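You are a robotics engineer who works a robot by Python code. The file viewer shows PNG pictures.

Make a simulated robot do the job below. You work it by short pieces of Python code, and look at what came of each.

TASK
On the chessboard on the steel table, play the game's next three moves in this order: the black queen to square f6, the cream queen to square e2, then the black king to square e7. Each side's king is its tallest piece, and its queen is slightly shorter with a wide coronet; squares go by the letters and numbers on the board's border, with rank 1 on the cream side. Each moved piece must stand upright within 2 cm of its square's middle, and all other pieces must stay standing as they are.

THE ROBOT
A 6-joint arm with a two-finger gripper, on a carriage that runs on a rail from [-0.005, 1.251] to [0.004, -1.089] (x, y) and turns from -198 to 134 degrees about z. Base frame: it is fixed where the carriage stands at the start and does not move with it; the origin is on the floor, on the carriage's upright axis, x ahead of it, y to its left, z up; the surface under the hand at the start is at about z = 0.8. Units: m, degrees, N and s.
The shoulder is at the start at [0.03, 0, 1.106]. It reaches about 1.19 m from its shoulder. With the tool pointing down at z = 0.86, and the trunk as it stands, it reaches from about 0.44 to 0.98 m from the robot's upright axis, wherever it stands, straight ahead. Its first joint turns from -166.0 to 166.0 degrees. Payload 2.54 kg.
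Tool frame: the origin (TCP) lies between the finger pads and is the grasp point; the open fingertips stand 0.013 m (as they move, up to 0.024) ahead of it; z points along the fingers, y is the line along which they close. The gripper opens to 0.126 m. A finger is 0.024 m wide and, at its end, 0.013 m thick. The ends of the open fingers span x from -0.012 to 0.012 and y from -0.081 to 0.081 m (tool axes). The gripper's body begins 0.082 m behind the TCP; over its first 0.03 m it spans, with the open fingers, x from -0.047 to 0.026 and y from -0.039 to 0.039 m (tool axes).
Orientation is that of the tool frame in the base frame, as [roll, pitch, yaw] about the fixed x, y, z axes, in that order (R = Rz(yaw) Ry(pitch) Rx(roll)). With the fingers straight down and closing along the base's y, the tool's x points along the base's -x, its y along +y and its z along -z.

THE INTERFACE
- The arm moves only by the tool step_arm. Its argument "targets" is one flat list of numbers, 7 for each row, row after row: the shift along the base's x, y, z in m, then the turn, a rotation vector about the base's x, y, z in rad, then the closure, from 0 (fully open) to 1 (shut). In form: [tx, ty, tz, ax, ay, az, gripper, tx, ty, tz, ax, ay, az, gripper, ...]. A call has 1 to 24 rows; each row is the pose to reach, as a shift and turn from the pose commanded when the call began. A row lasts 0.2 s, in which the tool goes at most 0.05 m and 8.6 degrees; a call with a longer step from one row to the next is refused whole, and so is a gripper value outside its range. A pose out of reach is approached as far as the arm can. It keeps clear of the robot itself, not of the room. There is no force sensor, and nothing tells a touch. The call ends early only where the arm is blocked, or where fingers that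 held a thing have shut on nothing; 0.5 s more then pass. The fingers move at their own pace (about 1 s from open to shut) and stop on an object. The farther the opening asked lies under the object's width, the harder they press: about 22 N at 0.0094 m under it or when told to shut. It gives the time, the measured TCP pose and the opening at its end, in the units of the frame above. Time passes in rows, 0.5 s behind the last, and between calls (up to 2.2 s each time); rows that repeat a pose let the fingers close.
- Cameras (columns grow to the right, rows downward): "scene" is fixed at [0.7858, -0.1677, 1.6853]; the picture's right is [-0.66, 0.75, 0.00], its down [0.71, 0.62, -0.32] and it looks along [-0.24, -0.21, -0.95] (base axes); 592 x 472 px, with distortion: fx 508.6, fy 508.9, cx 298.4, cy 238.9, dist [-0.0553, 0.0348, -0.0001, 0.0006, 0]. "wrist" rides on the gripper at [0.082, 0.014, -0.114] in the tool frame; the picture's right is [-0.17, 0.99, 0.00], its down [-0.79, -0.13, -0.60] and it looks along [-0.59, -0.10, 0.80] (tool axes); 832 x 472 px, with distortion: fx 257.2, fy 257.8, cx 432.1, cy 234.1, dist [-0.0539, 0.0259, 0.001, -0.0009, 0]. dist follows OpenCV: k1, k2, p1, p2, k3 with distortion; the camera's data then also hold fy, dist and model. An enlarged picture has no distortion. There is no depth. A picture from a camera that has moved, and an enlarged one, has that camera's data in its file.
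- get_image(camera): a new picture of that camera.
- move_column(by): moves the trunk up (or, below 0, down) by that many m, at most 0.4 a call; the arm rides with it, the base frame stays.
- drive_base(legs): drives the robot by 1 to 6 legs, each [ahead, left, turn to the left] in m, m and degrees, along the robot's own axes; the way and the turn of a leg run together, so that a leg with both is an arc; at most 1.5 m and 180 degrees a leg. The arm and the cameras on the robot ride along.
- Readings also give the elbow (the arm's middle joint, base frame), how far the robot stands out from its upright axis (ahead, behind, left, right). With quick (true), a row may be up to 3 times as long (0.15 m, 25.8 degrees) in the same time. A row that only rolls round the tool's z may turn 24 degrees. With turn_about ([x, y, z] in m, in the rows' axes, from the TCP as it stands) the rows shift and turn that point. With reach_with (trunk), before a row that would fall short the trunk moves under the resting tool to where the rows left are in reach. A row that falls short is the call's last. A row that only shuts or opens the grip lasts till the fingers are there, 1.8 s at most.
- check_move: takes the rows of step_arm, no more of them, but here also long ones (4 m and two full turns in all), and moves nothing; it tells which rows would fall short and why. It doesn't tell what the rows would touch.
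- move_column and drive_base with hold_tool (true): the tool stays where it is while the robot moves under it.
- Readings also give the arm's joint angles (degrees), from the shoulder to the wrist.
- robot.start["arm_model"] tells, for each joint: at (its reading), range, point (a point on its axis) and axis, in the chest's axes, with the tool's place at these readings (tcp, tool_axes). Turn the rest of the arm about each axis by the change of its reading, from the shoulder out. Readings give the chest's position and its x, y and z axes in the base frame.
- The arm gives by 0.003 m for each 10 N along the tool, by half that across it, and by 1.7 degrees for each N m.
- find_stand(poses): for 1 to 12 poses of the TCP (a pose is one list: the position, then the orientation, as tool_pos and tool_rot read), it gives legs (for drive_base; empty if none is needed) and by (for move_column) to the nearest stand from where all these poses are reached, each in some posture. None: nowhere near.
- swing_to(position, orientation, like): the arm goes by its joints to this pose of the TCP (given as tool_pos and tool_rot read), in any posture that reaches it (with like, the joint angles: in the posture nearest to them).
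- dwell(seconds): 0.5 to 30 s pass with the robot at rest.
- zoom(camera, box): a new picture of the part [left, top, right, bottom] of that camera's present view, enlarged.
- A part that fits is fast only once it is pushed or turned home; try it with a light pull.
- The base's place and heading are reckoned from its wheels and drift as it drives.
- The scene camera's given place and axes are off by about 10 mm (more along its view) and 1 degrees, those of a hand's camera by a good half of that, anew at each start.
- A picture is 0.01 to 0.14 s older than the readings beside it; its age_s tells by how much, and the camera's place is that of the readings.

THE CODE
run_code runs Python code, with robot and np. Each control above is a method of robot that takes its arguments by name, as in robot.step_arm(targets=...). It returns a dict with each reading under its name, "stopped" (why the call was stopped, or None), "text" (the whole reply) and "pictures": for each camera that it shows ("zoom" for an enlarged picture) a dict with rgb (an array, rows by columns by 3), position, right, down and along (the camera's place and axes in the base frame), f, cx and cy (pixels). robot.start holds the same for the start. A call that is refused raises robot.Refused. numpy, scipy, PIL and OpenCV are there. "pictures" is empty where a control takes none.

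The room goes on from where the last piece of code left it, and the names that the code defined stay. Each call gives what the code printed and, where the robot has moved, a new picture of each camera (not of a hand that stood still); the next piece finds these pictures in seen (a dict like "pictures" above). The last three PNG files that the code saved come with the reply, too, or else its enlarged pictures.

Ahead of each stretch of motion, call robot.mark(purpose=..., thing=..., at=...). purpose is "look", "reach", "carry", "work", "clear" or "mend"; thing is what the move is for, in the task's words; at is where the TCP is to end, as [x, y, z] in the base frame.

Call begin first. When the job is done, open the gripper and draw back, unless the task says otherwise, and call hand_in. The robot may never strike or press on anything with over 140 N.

Request:
begin()

```text
The code runs in /workdir/runs/start0.
t: 0.0
tool_pos: [0.4058, -0.2371, 1.08]
tool_rot: [-180.0, 0.0, 180.0]
width: 0.1248
joint angles: [32.3, 0.8, 0.0, 125.1, 0.0, 90.0, -32.3]
elbow: [0.0339, -0.0031, 1.5536]
trunk travel left (down, up): [-0.327, 0.163]
robot x, y, heading: [-0.0008, 0.0018, -0.1]
stands out: [0.458, 0.237, 1.481, 1.32]
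chest position: [-0.0003, 0.0001, 1.1071]
chest axes: [[1.0, 0.0, 0.0], [0.0, 1.0, 0.0], [0.0, 0.0, 1.0]]
at 0 s; pictures: scene, wrist
```

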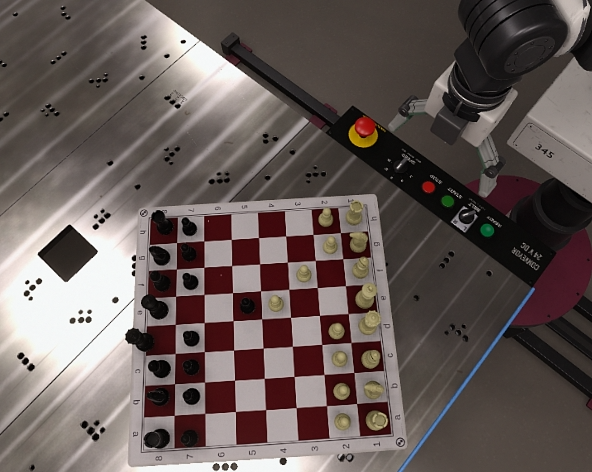

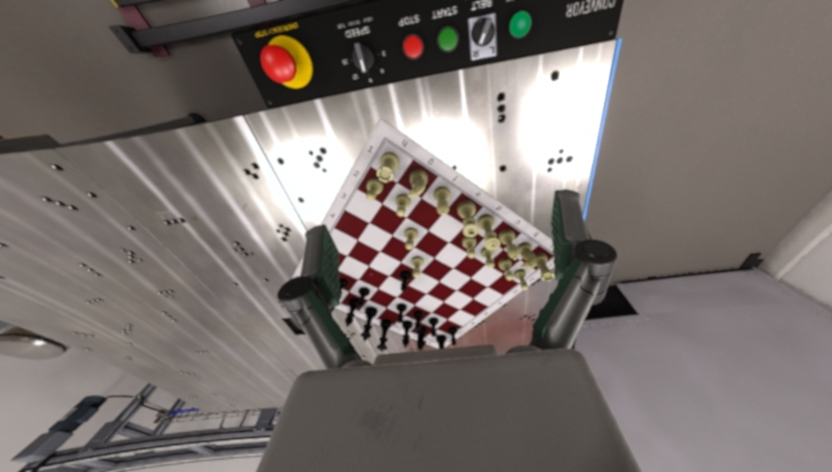

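```python
import cv2, json
from PIL import Image
print(robot.start.keys())
print(robot.start['arm_model'])
for k,v in robot.start['pictures'].items():
    print(k,{a:b for a,b in v.items() if a!='rgb'})
z1=robot.zoom(camera='scene',box=[110,180,420,472])
print(z1['text'])
p=z1['pictures']['zoom']; print({a:b for a,b in p.items() if a!='rgb'},p['rgb'].shape)
z2=robot.zoom(camera='scene',box=[110,270,230,370])
z3=robot.zoom(camera='scene',box=[300,260,420,360])
```

```text
dict_keys(['stopped', 'text', 't', 'tool_pos', 'tool_rot', 'width', 'joint angles', 'elbow', 'trunk travel left (down, up)', 'robot x, y, heading', 'stands out', 'chest position', 'chest axes', 'pictures', 'arm_model'])
{'at': [32.3, 0.82, 0.0, 125.08, 0.0, 90.0, -32.29], 'range': [[-164.0, 164.0], [-52.0, 84.0], [0.0, 0.0], [28.0, 167.0], [-164.0, 164.0], [-115.0, 115.0], [-172.0, 172.0]], 'point': [[0.03, 0.0, -0.178], [0.03, 0.0, 0.0], [0.0316, -0.001, 0.1341], [0.0354, -0.0034, 0.4472], [0.321, -0.1839, 0.2099], [0.4055, -0.2374, 0.2099], [0.4055, -0.2374, 0.1449]], 'axis': [[0.0, 0.0, -1.0], [0.0, 0.0, 0.0], [0.0, 0.0, 0.0], [0.0, 0.0, 0.0], [0.8453, -0.5343, 0.0], [0.5343, 0.8453, -0.0001], [0.0, -0.0001, -1.0]], 'slides': [False, False, False, False, False, False, False], 'tcp': [0.4055, -0.2374, -0.0258], 'tool_axes': [[-1.0, 0.0001, 0.0], [0.0001, 1.0, -0.0001], [0.0, -0.0001, -1.0]]}
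scene {'position': array([ 0.7858, -0.1677,  1.6853]), 'right': array([-0.6581,  0.7529,  0.    ]), 'down': array([ 0.7137,  0.6237, -0.3188]), 'along': array([-0.2401, -0.2098, -0.9478]), 'f': 508.6, 'cx': 298.4, 'cy': 238.9, 'fy': 508.9, 'dist': array([-0.0553,  0.0348, -0.0001,  0.0006,  0.    ]), 'model': 'radial', 'age_s': 0.122}
wrist {'position': array([ 0.3235, -0.2244,  1.1938]), 'right': array([ 0.1662,  0.9861, -0.0011]), 'down': array([ 0.7907, -0.1326,  0.5978]), 'along': array([ 0.5893, -0.1001, -0.8017]), 'f': 257.2, 'cx': 432.1, 'cy': 234.1, 'fy': 257.8, 'dist': array([-0.0539,  0.0259,  0.001 , -0.0009,  0.    ]), 'model': 'radial', 'age_s': 0.111}
1.61 times; it has an f, cx and cy of its own
{'position': array([ 0.7858, -0.1677,  1.6853]), 'right': array([-0.6581,  0.7529,  0.    ]), 'down': array([ 0.7137,  0.6237, -0.3188]), 'along': array([-0.2401, -0.2098, -0.9478]), 'f': 818.1, 'cx': 351.0, 'cy': 95.4, 'age_s': 0.122} (476, 592, 3)
at 0 s; pictures: 002_zoom.png, 003_zoom.png, 004_zoom.png
```

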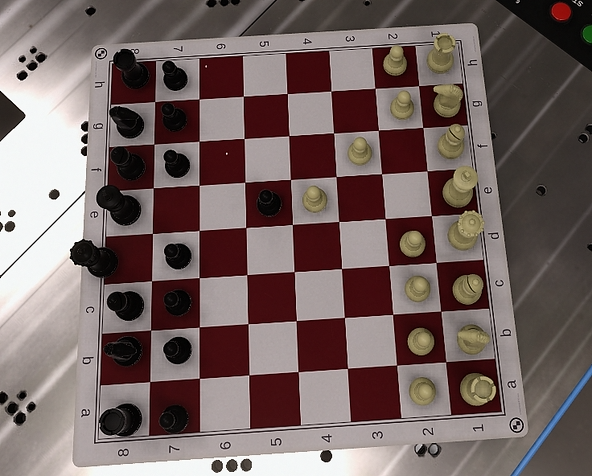

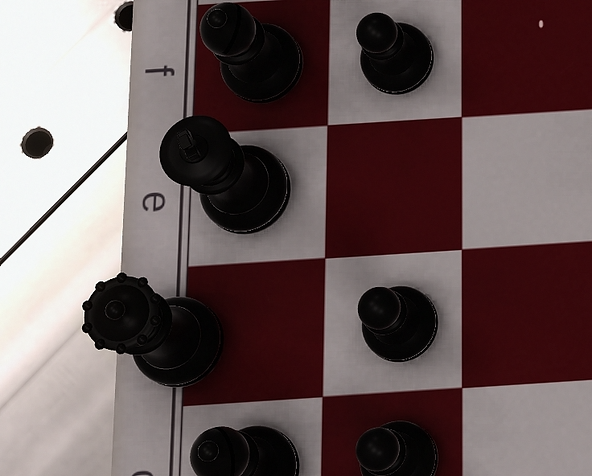

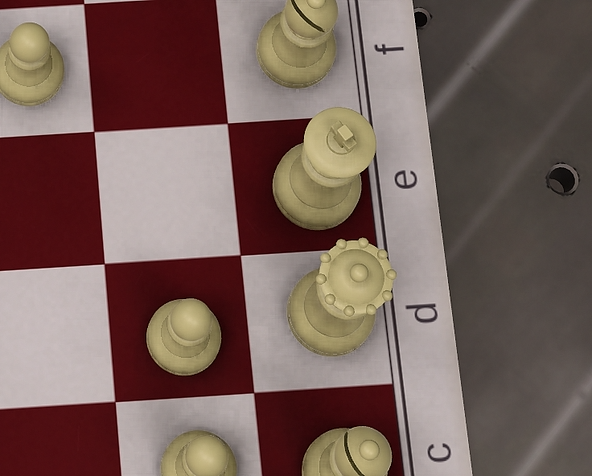

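```python
w1=robot.zoom(camera='wrist',box=[300,110,580,360])
p=w1['pictures']['zoom']; print({a:b for a,b in p.items() if a!='rgb'},p['rgb'].shape)
w2=robot.zoom(camera='wrist',box=[420,180,560,290])
w3=robot.zoom(camera='wrist',box=[330,260,470,360])
```

```text
{'position': array([ 0.3235, -0.2244,  1.1938]), 'right': array([ 0.1662,  0.9861, -0.0011]), 'down': array([ 0.7907, -0.1326,  0.5978]), 'along': array([ 0.5893, -0.1001, -0.8017]), 'f': 476.7, 'cx': 400.1, 'cy': 235.6, 'age_s': 0.111} (474, 832, 3)
at 0 s; pictures: 005_zoom.png, 006_zoom.png, 007_zoom.png
```

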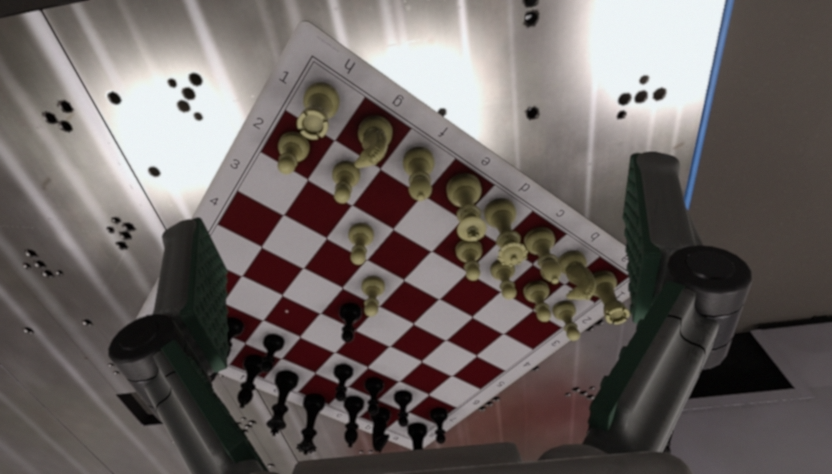

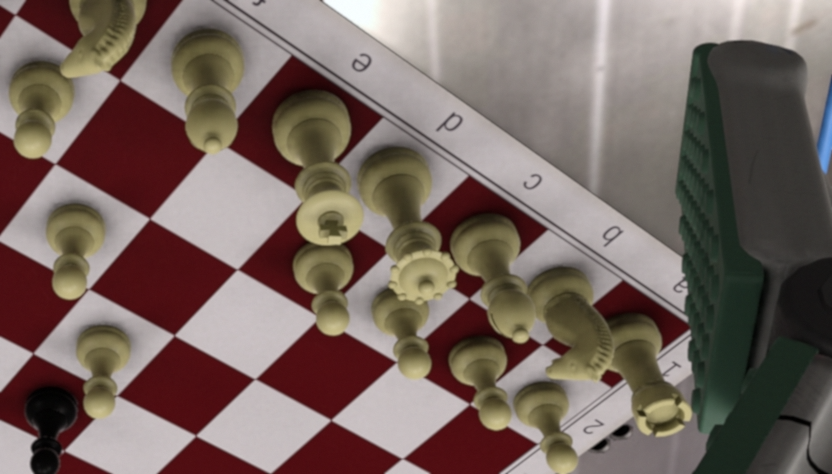

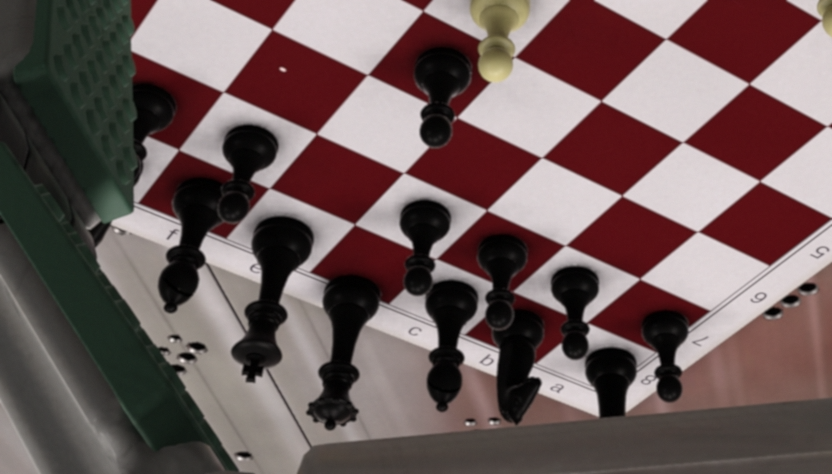

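```python
from scipy.optimize import least_squares
from scipy.spatial.transform import Rotation as Rot
def camR(p): 
    R=np.array([p['right'],p['down'],p['along']]); U,S,Vt=np.linalg.svd(R); return U@Vt
def proj(p,X):
    X=np.atleast_2d(X); c=(X-p['position'])@camR(p).T
    x=c[:,0]/c[:,2]; y=c[:,1]/c[:,2]
    if 'dist' in p:
        k1,k2,p1,p2,k3=p['dist']; r2=x*x+y*y; f=1+k1*r2+k2*r2*r2+k3*r2**3
        x,y=x*f+2*p1*x*y+p2*(r2+2*x*x), y*f+p1*(r2+2*y*y)+2*p2*x*y
    return np.c_[p['f']*x+p['cx'],p.get('fy',p['f'])*y+p['cy']]
def ray(p,uv):
    uv=np.atleast_2d(np.array(uv,float))
    K=np.array([[p['f'],0,p['cx']],[0,p.get('fy',p['f']),p['cy']],[0,0,1]])
    n=cv2.undistortPoints(uv.reshape(-1,1,2),K,np.array(p.get('dist',np.zeros(5)),float)).reshape(-1,2)
    d=np.c_[n,np.ones(len(n))]@camR(p); return d/np.linalg.norm(d,axis=1)[:,None]
def onz(p,uv,z):
    d=ray(p,uv); return p['position']+d*((z-p['position'][2])/d[:,2])[:,None]
def grid_corners(p,H,win=5,thr=40):
    g=p['rgb'][:,:,1].astype(np.float32); gs=cv2.GaussianBlur(g,(0,0),0.8)
    rgb=cv2.GaussianBlur(p['rgb'].astype(np.float32),(0,0),0.8)
    out=[]
    T=lambda a: cv2.perspectiveTransform(np.array(a,np.float64).reshape(-1,1,2),H).reshape(-1,2)
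    h,w=g.shape
    for u in range(1,8):
        for v in range(1,8):
            q=T([[u,v]])[0]
            if not(12<q[0]<w-12 and 12<q[1]<h-12): continue
            c=cv2.cornerSubPix(gs,np.array([[q]],np.float32),(win,win),(-1,-1),(3,50,0.001))[0,0]
            if np.linalg.norm(c-q)>win: continue
            ok=True;L=[];D=[]
            for du,dv in[(1,1),(-1,-1),(1,-1),(-1,1)]:
                for a,b in[(.08,.08),(.15,.07),(.07,.15)]:
                    s=T([[u+du*a,v+dv*b]])[0]+c-q
                    if not(0<=s[0]<w-1 and 0<=s[1]<h-1): ok=False;continue
                    col=rgb[int(round(s[1])),int(round(s[0]))]
                    dark=(int(np.floor(u+du*a))+int(np.floor(v+dv*b)))%2==0
                    if dark: ok&=(col[0]>col[1]*1.4 and col[0]>30)
                    else: ok&=(col[1]>80 and col[2]>0.88*col[1])
            if ok: out.append((u,v,c[0],c[1]))
    return np.array(out)
ps=z1['pictures']['zoom']; pw=w1['pictures']['zoom']
H=cv2.getPerspectiveTransform(np.float32([[0,0],[8,0],[8,8],[0,8]]),np.float32([[502,411],[459,43],[112,61],[99,437]]))
cs=grid_corners(ps,H,4); Hs,_=cv2.findHomography(cs[:,:2],cs[:,2:]); cs=grid_corners(ps,Hs,4); print(len(cs))
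def B(b,uv,h=0):
    uv=np.atleast_2d(np.array(uv,float)); x,y,z,th,s=b
    eu=np.array([np.cos(th),np.sin(th),0]); ev=np.array([-np.sin(th),np.cos(th),0])
    return np.array([x,y,z+h])+s*((uv[:,0:1]-4)*eu+(uv[:,1:2]-4)*ev)
print(onz(ps,[[502,411],[459,43],[112,61],[99,437]],0.8))
r=least_squares(lambda a:(proj(ps,B([a[0],a[1],0.8,a[2],a[3]],cs[:,:2]))-cs[:,2:]).ravel(),[0.7,-0.3,-2.4,0.055])
print(r.x,np.degrees(r.x[2]),r.fun.std())
b0=[r.x[0],r.x[1],0.8,r.x[2],r.x[3]]
G=np.array([(u,v) for u in range(9) for v in range(9)],float)
im=pw['rgb'].copy()
for q in proj(pw,B(b0,G)): cv2.circle(im,tuple(np.round(q).astype(int)),2,(0,255,0),-1)
Image.fromarray(im).save('a.png')
```

```text
49
[[ 0.71451753 -0.02732419  0.8       ]
 [ 0.43006329 -0.31123044  0.8       ]
 [ 0.71206582 -0.59973344  0.8       ]
 [ 0.99925913 -0.31618287  0.8       ]]
[ 0.71483906 -0.31414417 -2.36028243  0.05035288] -135.2342217724883 0.2926058625524274
at 0 s; pictures: a.png
```

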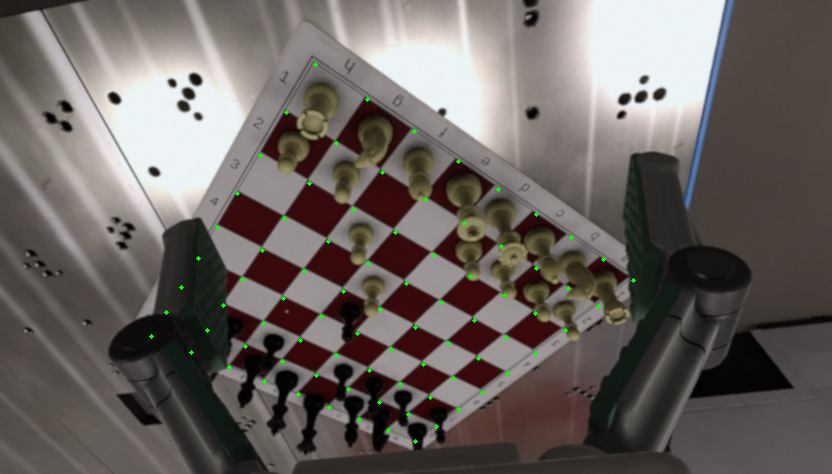

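```python
def corners_for(p,b,win=5,pp=None):
    H,_=cv2.findHomography(G,proj(pp or p,B(b,G)))
    c=grid_corners(p,H,win)
    H,_=cv2.findHomography(c[:,:2],c[:,2:],cv2.RANSAC,1.5)
    c=grid_corners(p,H,min(win,5))
    H,m=cv2.findHomography(c[:,:2],c[:,2:],cv2.RANSAC,0.8)
    return c[m.ravel()>0]
cw=corners_for(pw,b0,4); print(len(cw))
def corr(p,d):
    R=camR(p); q=dict(p); q['position']=p['position']+R.T@d[:3]
    R2=Rot.from_rotvec(d[3:]).as_matrix().T@R
    q['right'],q['down'],q['along']=R2; return q
obsS=[(ps,cs)]; obsW=[(pw,cw)]
def fit(x0=None):
    def res(x):
        b=x[:5];ds=x[5:11];dw=x[11:17];o=[]
        for p,c in obsS: o.append(((proj(corr(p,ds),B(b,c[:,:2]))-c[:,2:])/0.3).ravel())
        for p,c in obsW: o.append(((proj(corr(p,dw),B(b,c[:,:2]))-c[:,2:])/0.4).ravel())
        o+= [ds[:3]/[0.007,0.007,0.012],ds[3:]/0.012,dw[:3]/[0.004,0.004,0.007],dw[3:]/0.007]
        return np.concatenate(o)
    r=least_squares(res,np.r_[b0,np.zeros(12)] if x0 is None else x0,x_scale=0.01)
    sd=np.sqrt(np.diag(np.linalg.inv(r.jac.T@r.jac)))
    return r.x,sd,r.fun.std()
np.set_printoptions(precision=4,suppress=True,linewidth=150)
x,sd,e=fit();print(x,sd,e,sep='\n')
b=x[:5];ds=x[5:11];dw=x[11:17]
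def tri(ps_,uvs):
    A=np.zeros((3,3));y=np.zeros(3)
    for p,uv in zip(ps_,uvs):
        d=ray(p,uv)[0];M=np.eye(3)-np.outer(d,d);A+=M;y+=M@p['position']
    X=np.linalg.solve(A,y);return X,[proj(p,X)[0]-uv for p,uv in zip(ps_,uvs)]
S2=corr(z2['pictures']['zoom'],ds);S3=corr(z3['pictures']['zoom'],ds);W2=corr(w2['pictures']['zoom'],dw);W3=corr(w3['pictures']['zoom'],dw)
print('bQ ball',tri([S2,W3],[(114,310),(330,425)]))
print('bK top',tri([S2,W3],[(188,143),(251,379)]))
print('wQ ball',tri([S3,W2],[(359,272),(426,287)]))
print('wK top',tri([S3,W2],[(346,132),(332,230)]))
print('wB c1 top',tri([S3,W2],[(369,450),(520,334)]))
print('wP d2 head',tri([S3,W2],[(189,319),(332,318)]))
print('bP d7 head',tri([S2,W3],[(379,308),(418,281)]))
```

```text
31
[ 0.7063 -0.3187  0.7965 -2.3613  0.0502  0.0031  0.0099  0.0071  0.0191 -0.0011  0.0019 -0.0028  0.0003 -0.0062  0.0094 -0.0018  0.0024]
[0.0062 0.0042 0.0086 0.0058 0.0008 0.0052 0.0051 0.01   0.0022 0.0028 0.0055 0.0036 0.004  0.0055 0.0017 0.0036 0.0047]
0.3730053076742387
bQ ball (array([ 0.8687, -0.4426,  0.8743]), [array([-0.1124, -0.1518]), array([ 0.1253, -0.0354])])
bK top (array([ 0.8132, -0.4637,  0.8801]), [array([-0.7332, -1.0769]), array([ 0.9477, -0.2604])])
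wQ ball (array([ 0.5953, -0.1732,  0.8742]), [array([-0.4801, -0.2824]), array([ 0.4773, -0.1143])])
wK top (array([ 0.5609, -0.2064,  0.8761]), [array([-0.7334, -0.4821]), array([ 0.7943, -0.1943])])
wB c1 top (array([ 0.637 , -0.1341,  0.862 ]), [array([-0.532 , -0.2837]), array([ 0.4834, -0.1099])])
wP d2 head (array([ 0.638 , -0.2081,  0.8364]), [array([0.0474, 0.0334]), array([-0.045 ,  0.0105])])
bP d7 head (array([ 0.8111, -0.3866,  0.8368]), [array([-0.2663, -0.3193]), array([ 0.2893, -0.0709])])
at 0 s; pictures: none, as the robot has not moved
```

```python
w4=robot.zoom(camera='wrist',box=[340,285,420,362]); w5=robot.zoom(camera='wrist',box=[440,185,520,262])
for n,w in(('a',w4),('b',w5)):
    p=w['pictures']['zoom'];print(p['f'],p['cx'],p['cy'],p['rgb'].shape)
def gam(im,g=0.5): return (255*(im/255.)**g).astype(np.uint8)
def crop(im,box,k,name,g=1):
    Image.fromarray(gam(im,g)).crop(box).resize((int((box[2]-box[0])*k),int((box[3]-box[1])*k)),Image.BICUBIC).save(name)
crop(W3['rgb'],(200,200,440,440),4,'a.png',0.5)
crop(W2['rgb'],(250,75,490,315),4,'b.png',1)
crop(S2['rgb'],(60,90,360,400),3,'c.png',0.5)
```

```text
1550.1 733.8 -306.7 (474, 832, 3)
1573.4 120.6 302.3 (474, 832, 3)
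at 0 s; pictures: a.png, b.png, c.png
```

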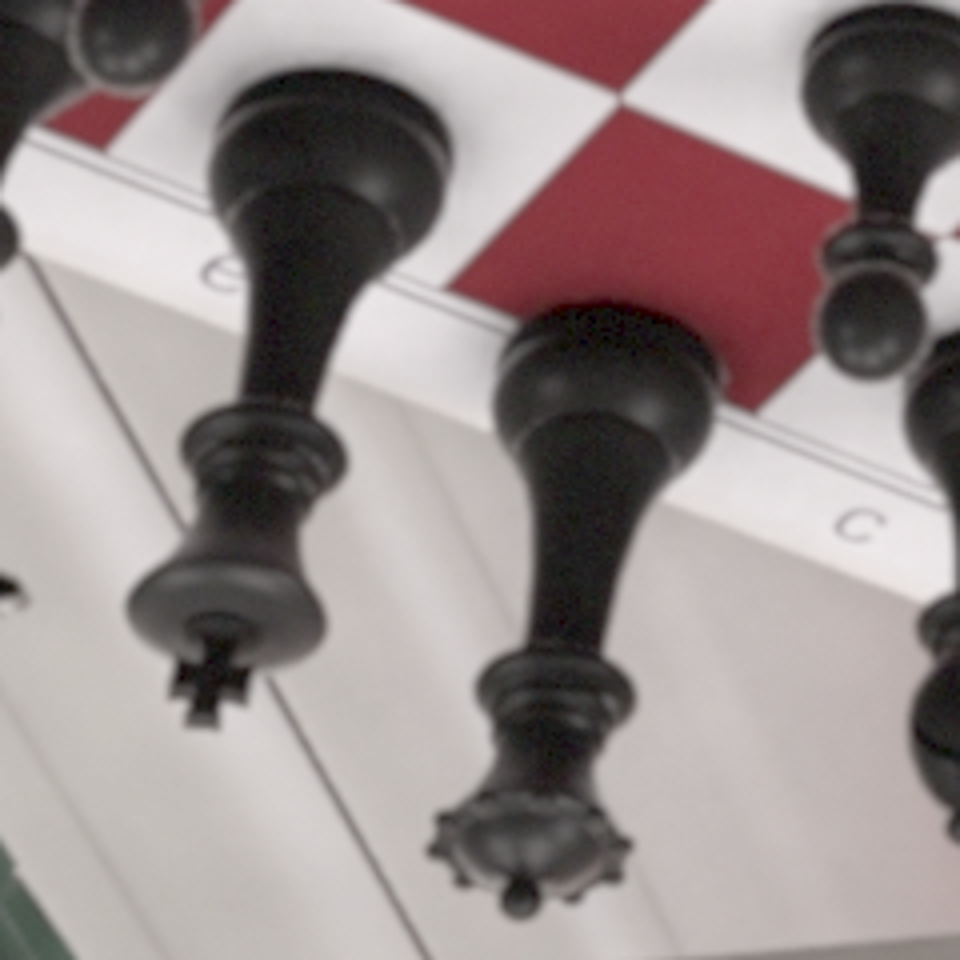

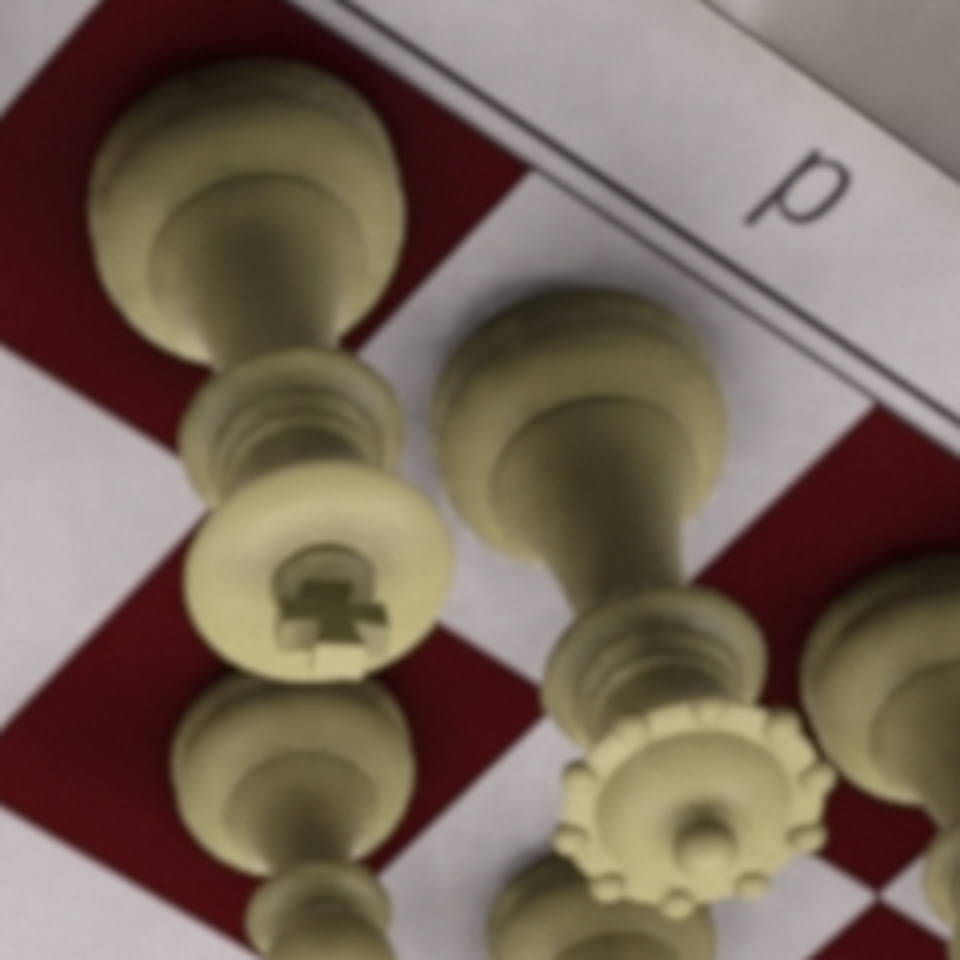

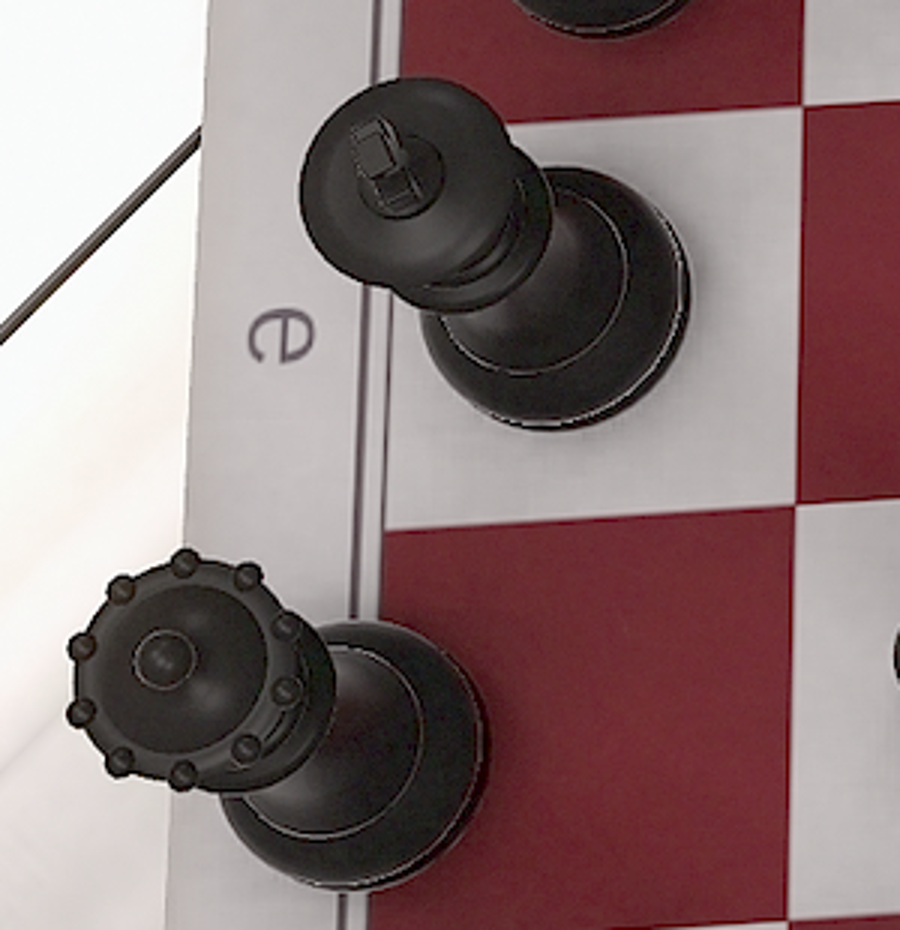

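```python
def toUV(b,X):
    X=np.atleast_2d(X);th=b[3];d=X[:,:2]-b[:2]
    return np.c_[d@[np.cos(th),np.sin(th)]/b[4]+4,d@[-np.sin(th),np.cos(th)]/b[4]+4,X[:,2]-b[2]]
def uncrop(q,o,k): return (np.array(q)+0.5)/k-0.5+o
bQ,e=tri([S2,W3],[uncrop((164,658),(60,90),3),uncrop((521,897),(200,200),4)]);print(bQ,e,toUV(b,bQ))
bK,e=tri([S2,W3],[uncrop((374,157),(60,90),3),uncrop((202,720),(200,200),4)]);print(bK,e,toUV(b,bK))
wQ,e=tri([S3,W2],[(359,272),uncrop((706,847),(250,75),4)]);print(wQ,e,toUV(b,wQ))
def prof(p,X,q,w):
    hs=np.linspace(-0.01,0.1,1101);P=np.c_[np.tile(X[:2],(len(hs),1)),b[2]+hs]
    i=np.argmin(np.linalg.norm(proj(p,P)-q,axis=1));dep=(P[i]-p['position'])@p['along']
    return round(hs[i],4),round(w*dep/p['f'],4)
for n,X,q,w in[('Qcor',bQ,(529,845),205),('Qcol',bQ,(555,692),157),('Qbase',bQ,(607,395),222),('Kcr',bK,(226,610),197),('Kcol',bK,(264,452),165),('Kbase',bK,(332,170),240)]:
    print(n,prof(W3,X,uncrop(q,(200,200),4),w/4))
for n,q,w in[('cor',(692,805),280),('col',(655,675),222),('base',(580,425),295)]: print(n,prof(W2,wQ,uncrop(q,(250,75),4),w/4))
for n,uv in[('f6',(5.5,5.5)),('e2',(4.5,1.5)),('e7',(4.5,6.5))]: print(n,B(b,uv))
print(np.degrees(b[3]))
```

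```text
[ 0.8684 -0.4428  0.8738] [array([0.1007, 0.136 ]), array([-0.1123,  0.0317])] [[3.4443 8.0256 0.0773]]
[ 0.8138 -0.4647  0.88  ] [array([-0.2952, -0.4335]), array([ 0.3812, -0.1051])] [[4.5225 7.5707 0.0835]]
[ 0.5952 -0.1732  0.8739] [array([-0.343 , -0.2016]), array([ 0.3408, -0.0817])] [[3.5331 0.3856 0.0774]]
Qcor (np.float64(0.0704), np.float64(0.0261))
Qcol (np.float64(0.0493), np.float64(0.0205))
Qbase (np.float64(0.0048), np.float64(0.0307))
Kcr (np.float64(0.0693), np.float64(0.0239))
Kcol (np.float64(0.0475), np.float64(0.0206))
Kbase (np.float64(0.0053), np.float64(0.0317))
cor (np.float64(0.0708), np.float64(0.0271))
col (np.float64(0.0499), np.float64(0.0223))
base (np.float64(0.0045), np.float64(0.0321))
f6 [[ 0.7058 -0.4253  0.7965]]
e2 [[ 0.6001 -0.2471  0.7965]]
e7 [[ 0.7768 -0.4257  0.7965]]
-135.2904270143265
at 0 s; pictures: none, as the robot has not moved
```

```python
def pose(X,z,yaw): return [float(X[0]),float(X[1]),z,-180,0,((180+yaw+180)%360)-180]
f6,e2,e7=B(b,[(5.5,5.5),(4.5,1.5),(4.5,6.5)])
P=[pose(bQ,0.87,45),pose(bQ,1.0,45),pose(f6,0.87,45),pose(wQ,0.87,20),pose(wQ,0.98,20),pose(e2,0.87,-5),pose(bK,0.87,45),pose(bK,0.98,45)]
print(robot.find_stand(poses=P)['text'])
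# equivalent radial reach, as seen from a stand 0.22 m to the right
for z in (0.87,1.0):
    print(robot.check_move(targets=[bQ[0]-0.4058,bQ[1]+0.22+0.2371,z-1.08,0,0,0.78,0.6])['text'])
fL=robot.zoom(camera='wrist',box=[270,210,370,320]);fR=robot.zoom(camera='wrist',box=[520,175,620,300])
```

```text
legs: [[0.0014, -0.3712, 0.0]]
by: 0.0
every row is in reach
every row is in reach
at 0 s; pictures: scene, wrist, 013_zoom.png, 014_zoom.png
```

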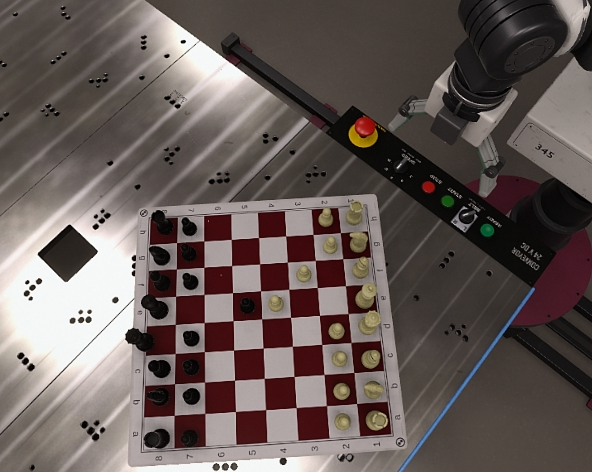

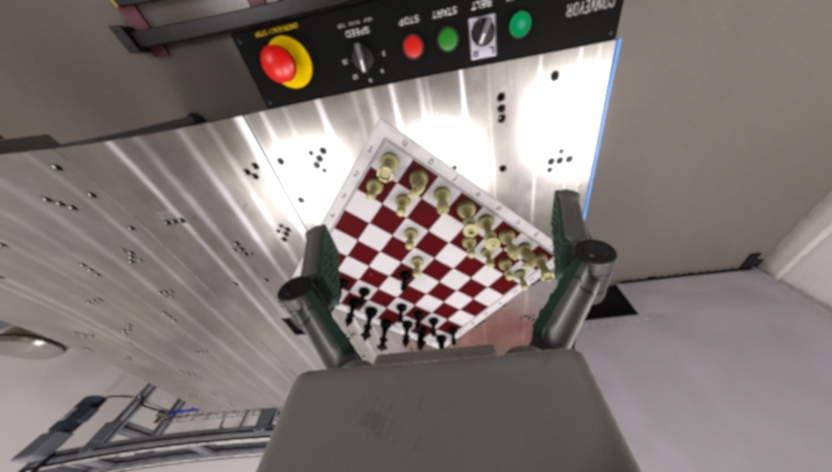

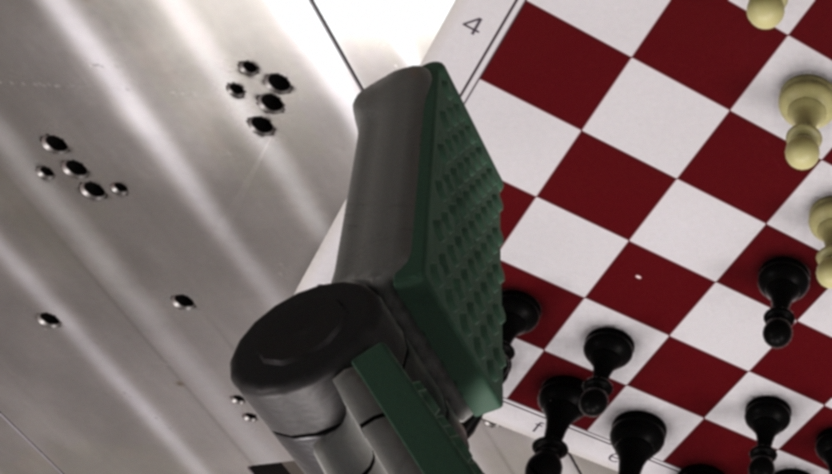

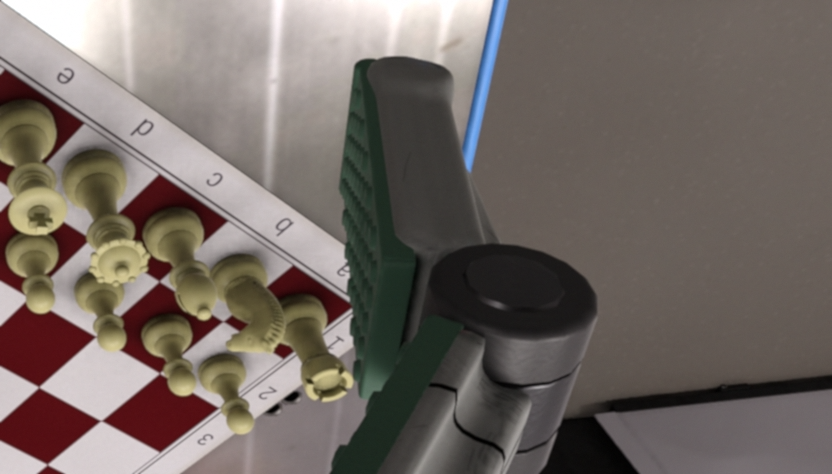

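```python
def toolR(r): return Rot.from_euler('xyz',r['tool_rot'],degrees=True).as_matrix()
def intool(p,r):
    R=toolR(r);q=dict(p);q['position']=R.T@(p['position']-np.array(r['tool_pos']))
    for k in('right','down','along'):q[k]=R.T@p[k]
    return q
def ony(p,uv,y):
    d=ray(p,uv); return p['position']+d*((y-p['position'][1])/d[:,1])[:,None]
for d_ in (np.zeros(6),dw):
    L=intool(corr(fL['pictures']['zoom'],d_),robot.start);Rr=intool(corr(fR['pictures']['zoom'],d_),robot.start)
    print(L['position'])
    print(ony(L,[(443,63),(503,180),(424,290),(502,405)],-0.0624));print(ony(Rr,[(356,60),(339,185),(388,263),(360,393)],0.0624))
```

```text
[ 0.0823  0.0127 -0.1138]
[[ 0.0097 -0.0624  0.0083]
 [-0.0117 -0.0624  0.0084]
 [-0.0065 -0.0624 -0.0186]
 [-0.0311 -0.0624 -0.0173]]
[[ 0.0161  0.0624 -0.0014]
 [-0.004   0.0624 -0.0013]
 [-0.0045  0.0624 -0.0183]
 [-0.0302  0.0624 -0.0171]]
[ 0.0862  0.0105 -0.1189]
[[ 0.017  -0.0624  0.0003]
 [-0.0036 -0.0624  0.0005]
 [ 0.0012 -0.0624 -0.0258]
 [-0.0225 -0.0624 -0.0244]]
[[ 0.0179  0.0624 -0.0009]
 [-0.0031  0.0624 -0.0004]
 [-0.0039  0.0624 -0.0182]
 [-0.0309  0.0624 -0.0166]]
at 0 s; pictures: none, as the robot has not moved
```

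```python
robot.mark(purpose='reach',thing='black queen',at=[float(bQ[0]),float(bQ[1]),0.87])
r=robot.drive_base(legs=[[0.001,-0.25,0]])
print(r['text'])
```

```text
t: 2.1
tool_pos: [0.4079, -0.486, 1.0811]
tool_rot: [-180.0, 0.0, -179.9]
width: 0.1248
joint angles: [32.3, 0.8, 0.0, 125.1, 0.0, 90.0, -32.3]
elbow: [0.0349, -0.2519, 1.5565]
trunk travel left (down, up): [-0.327, 0.163]
robot x, y, heading: [0.0022, -0.2501, 0.0]
stands out: [0.458, 0.238, 1.73, 1.07]
chest position: [0.0009, -0.2493, 1.1067]
chest axes: [[1.0, 0.0014, 0.0], [-0.0014, 1.0, 0.0001], [0.0, -0.0001, 1.0]]
at 2 s; pictures: scene, wrist
```

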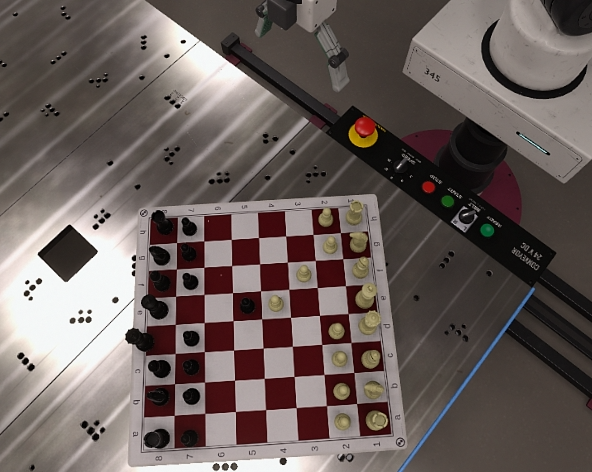

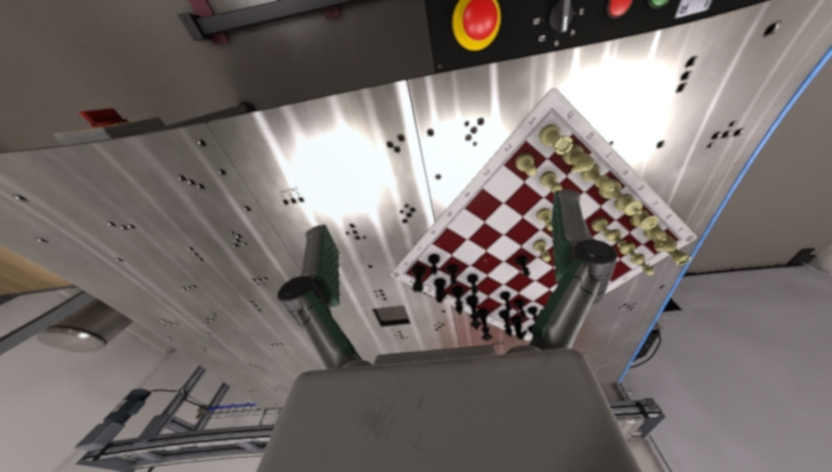

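```python
cur=r
w=robot.zoom(camera='wrist',box=[390,90,700,345]);p=w['pictures']['zoom']
c=corners_for(p,b,4,corr(p,dw));print(len(c),(proj(corr(p,dw),B(b,c[:,:2]))-c[:,2:]).mean(0))
obsW.append((p,c))
def fit():
    n=len(obsW)
    def res(x):
        b=x[:5];ds=x[5:11];dw=x[11:17];dn=x[17:].reshape(n,6);o=[]
        for p,c in obsS: o.append(((proj(corr(p,ds),B(b,c[:,:2]))-c[:,2:])/0.3).ravel())
        for i,(p,c) in enumerate(obsW):
            o.append(((proj(corr(p,dw+dn[i]),B(b,c[:,:2]))-c[:,2:])/0.3).ravel())
            o+=[dn[i,:3]/(0.003 if i==0 else 0.0007),dn[i,3:]/(0.003 if i==0 else 0.0012)]
        o+= [ds[:3]/[0.007,0.007,0.012],ds[3:]/0.012,dw[:3]/[0.004,0.004,0.007],dw[3:]/0.007]
        return np.concatenate(o)
    r=least_squares(res,np.r_[b,ds,dw,np.zeros(6*n)],x_scale=0.01)
    sd=np.sqrt(np.diag(np.linalg.inv(r.jac.T@r.jac)))
    print('b',r.x[:5],sd[:5]);print('ds',r.x[5:11]);print('dw',r.x[11:17],sd[11:17]);print(r.x[17:].reshape(n,6),r.fun.std())
    return r.x[:5],r.x[5:11],r.x[11:17],r.x[17:].reshape(n,6)
uvQ,uvK,uvW=toUV(b,bQ)[0],toUV(b,bK)[0],toUV(b,wQ)[0]
b,ds,dw,dn=fit()
bQ=B(b,uvQ[:2])[0];print(bQ)
R0=Rot.from_euler('xyz',[180,0,180],degrees=True)
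def rows_to(way,yaw,g0,g1,step=0.035,nmin=3,start=None):
    """smooth path through way points (corners rounded), with turn and grip blended in"""
    p0=np.array(cur['tool_pos']) if start is None else np.array(start)
    pts=np.array([p0]+[np.array(w,float) for w in way])
    seg=np.linalg.norm(np.diff(pts,axis=0),axis=1);s=np.r_[0,np.cumsum(seg)]
    rv=np.zeros(3) if yaw is None else (Rot.from_euler('z',yaw,degrees=True)*R0*Rot.from_matrix(toolR(cur)).inv()).as_rotvec()
    n=int(min(24,max(nmin,np.ceil(s[-1]/step*1.3),np.ceil(np.degrees(np.linalg.norm(rv))/6))))
    t=np.arange(1,n+1)/n; t=0.4*t+0.6*(3*t*t-2*t**3)
    rows=[np.r_[[np.interp(k*s[-1],s,pts[:,j]) for j in range(3)]-p0,rv*k,g0+(g1-g0)*min(1,k*1.3)] for k in t]
    return [float(v) for v in np.ravel(rows)]
T=rows_to([[bQ[0],bQ[1],0.96]],44.7,0,0.62,step=0.045)
print(len(T)//7,robot.check_move(targets=T)['text'])
```

```text
26 [-1.3273 -0.1937]
b [ 0.7047 -0.3185  0.7998 -2.3604  0.0499] [0.005  0.004  0.0065 0.0052 0.0005]
ds [ 0.0041  0.0087  0.0096  0.0192 -0.0013  0.0012]
dw [-0.0027  0.0008 -0.0055  0.0087 -0.0015  0.0021] [0.0036 0.0038 0.0055 0.0014 0.0033 0.0042]
[[-0.0007  0.0008 -0.001   0.0011  0.0003 -0.0003]
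 [-0.     -0.      0.      0.0001 -0.0001  0.0001]] 0.3696530996905443
[ 0.8659 -0.4417  0.7998]
14 every row is in reach
at 2 s; pictures: scene, wrist, 018_zoom.png
```

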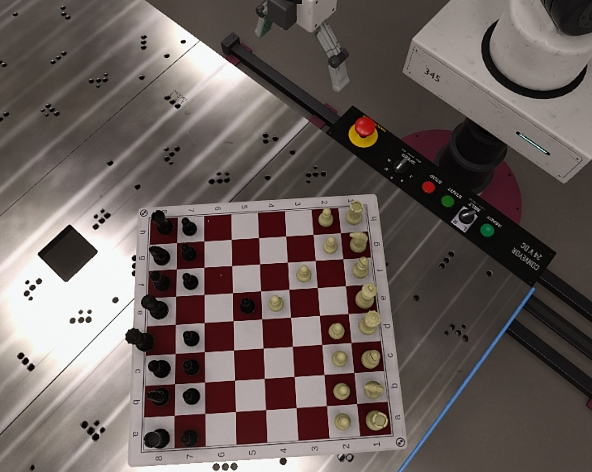

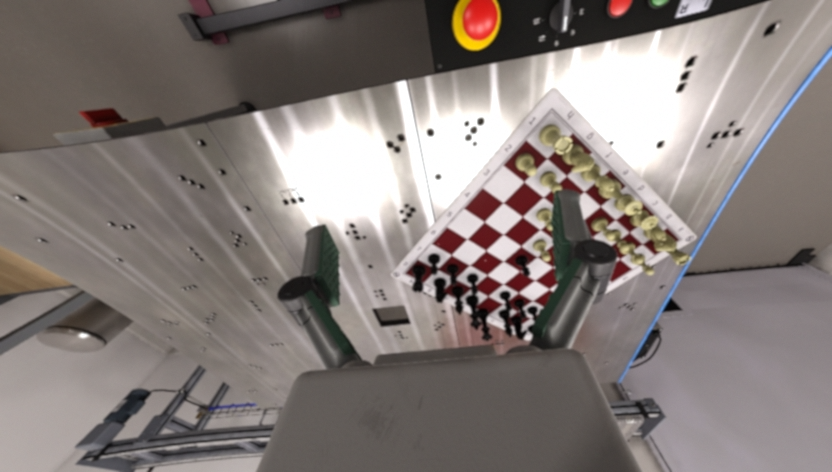

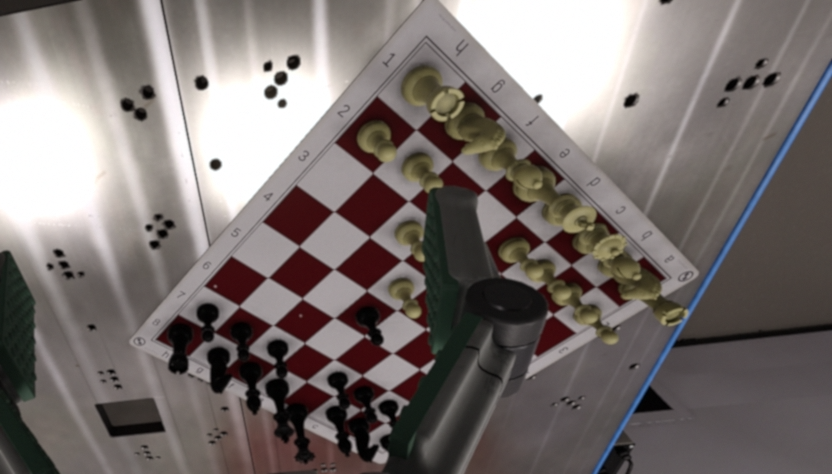

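```python
robot.mark(purpose='reach',thing='black queen',at=[float(bQ[0]),float(bQ[1]),0.872])
cur=robot.step_arm(targets=rows_to([[bQ[0],bQ[1],0.94]],44.7,0,0.62,step=0.045))
print(cur['text'])
w=robot.zoom(camera='wrist',box=[330,110,550,300])
```

```text
t: 5.5
tool_pos: [0.8641, -0.4427, 0.9389]
tool_rot: [-179.9, 0.1, -135.2]
width: 0.0463
joint angles: [13.1, 57.8, 0.0, 114.2, 0.0, 89.9, -57.7]
elbow: [0.4005, -0.335, 1.3431]
joints allow a turn about the tool's z of: [230.0, -110.0]
trunk travel left (down, up): [-0.327, 0.163]
robot x, y, heading: [0.0044, -0.2513, 0.1]
stands out: [0.909, 0.238, 1.731, 1.07]
chest position: [0.001, -0.2498, 1.1067]
chest axes: [[1.0, 0.0014, -0.0001], [-0.0014, 1.0, 0.0], [0.0001, 0.0, 1.0]]
at 6 s; pictures: scene, wrist, 022_zoom.png
```

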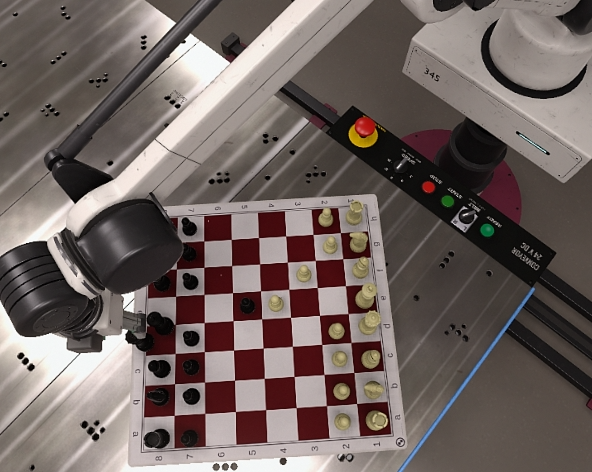

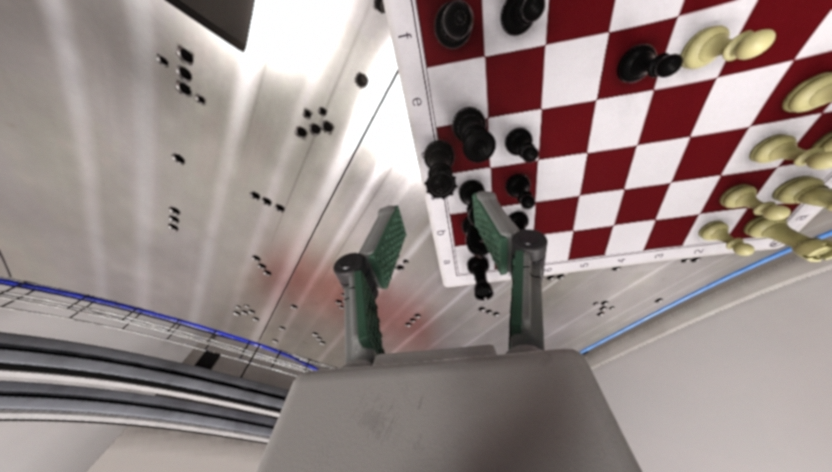

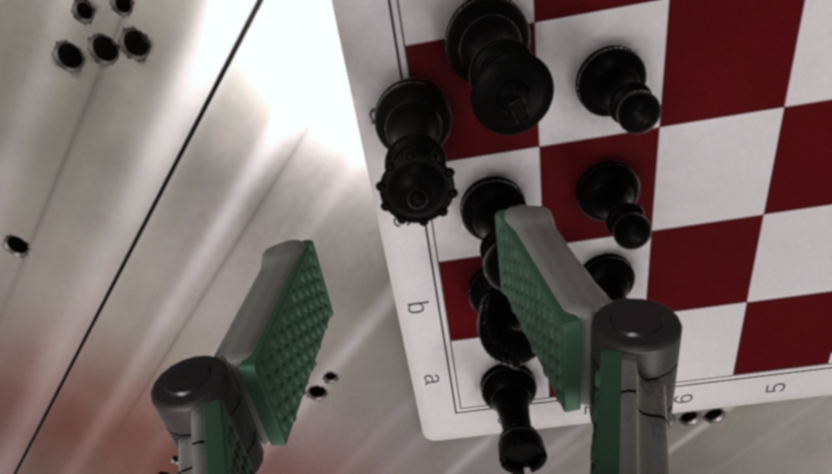

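```python
wH=w['pictures']['zoom']; rH=cur
s=robot.zoom(camera='scene',box=[110,270,230,370]); S4=s['pictures']['zoom']
w=robot.zoom(camera='wrist',box=[400,0,800,280]);p=w['pictures']['zoom']
c=corners_for(p,b,7,corr(p,dw));print(len(c),(proj(corr(p,dw),B(b,c[:,:2]))-c[:,2:]).mean(0))
obsW.append((p,c))
b,ds,dw,dn=fit()
crop(S4['rgb'],(40,130,360,420),3,'a.png',0.55)
crop(wH['rgb'],(340,0,600,250),4,'b.png',0.55)
d=np.abs(seen['scene']['rgb'].astype(int)-robot.start['pictures']['scene']['rgb']).astype(np.uint8)
crop(d,(110,180,420,472),3,'c.png',0.7)
```

```text
23 [-4.5106 -1.5583]
b [ 0.7011 -0.318   0.8002 -2.3577  0.05  ] [0.0022 0.0021 0.0052 0.0045 0.0002]
ds [ 0.0071  0.0061  0.0087  0.0195 -0.0019 -0.0015]
dw [-0.0042 -0.0013 -0.0088  0.0085 -0.0001  0.0002] [0.0029 0.0033 0.0047 0.001  0.0028 0.0037]
[[-0.0004  0.     -0.0012  0.0013  0.0005 -0.0006]
 [ 0.     -0.0002  0.0002  0.0004  0.     -0.0003]
 [-0.0002  0.0002 -0.0002 -0.0003 -0.0001  0.0004]] 0.4184609845295295
at 6 s; pictures: a.png, b.png, c.png
```

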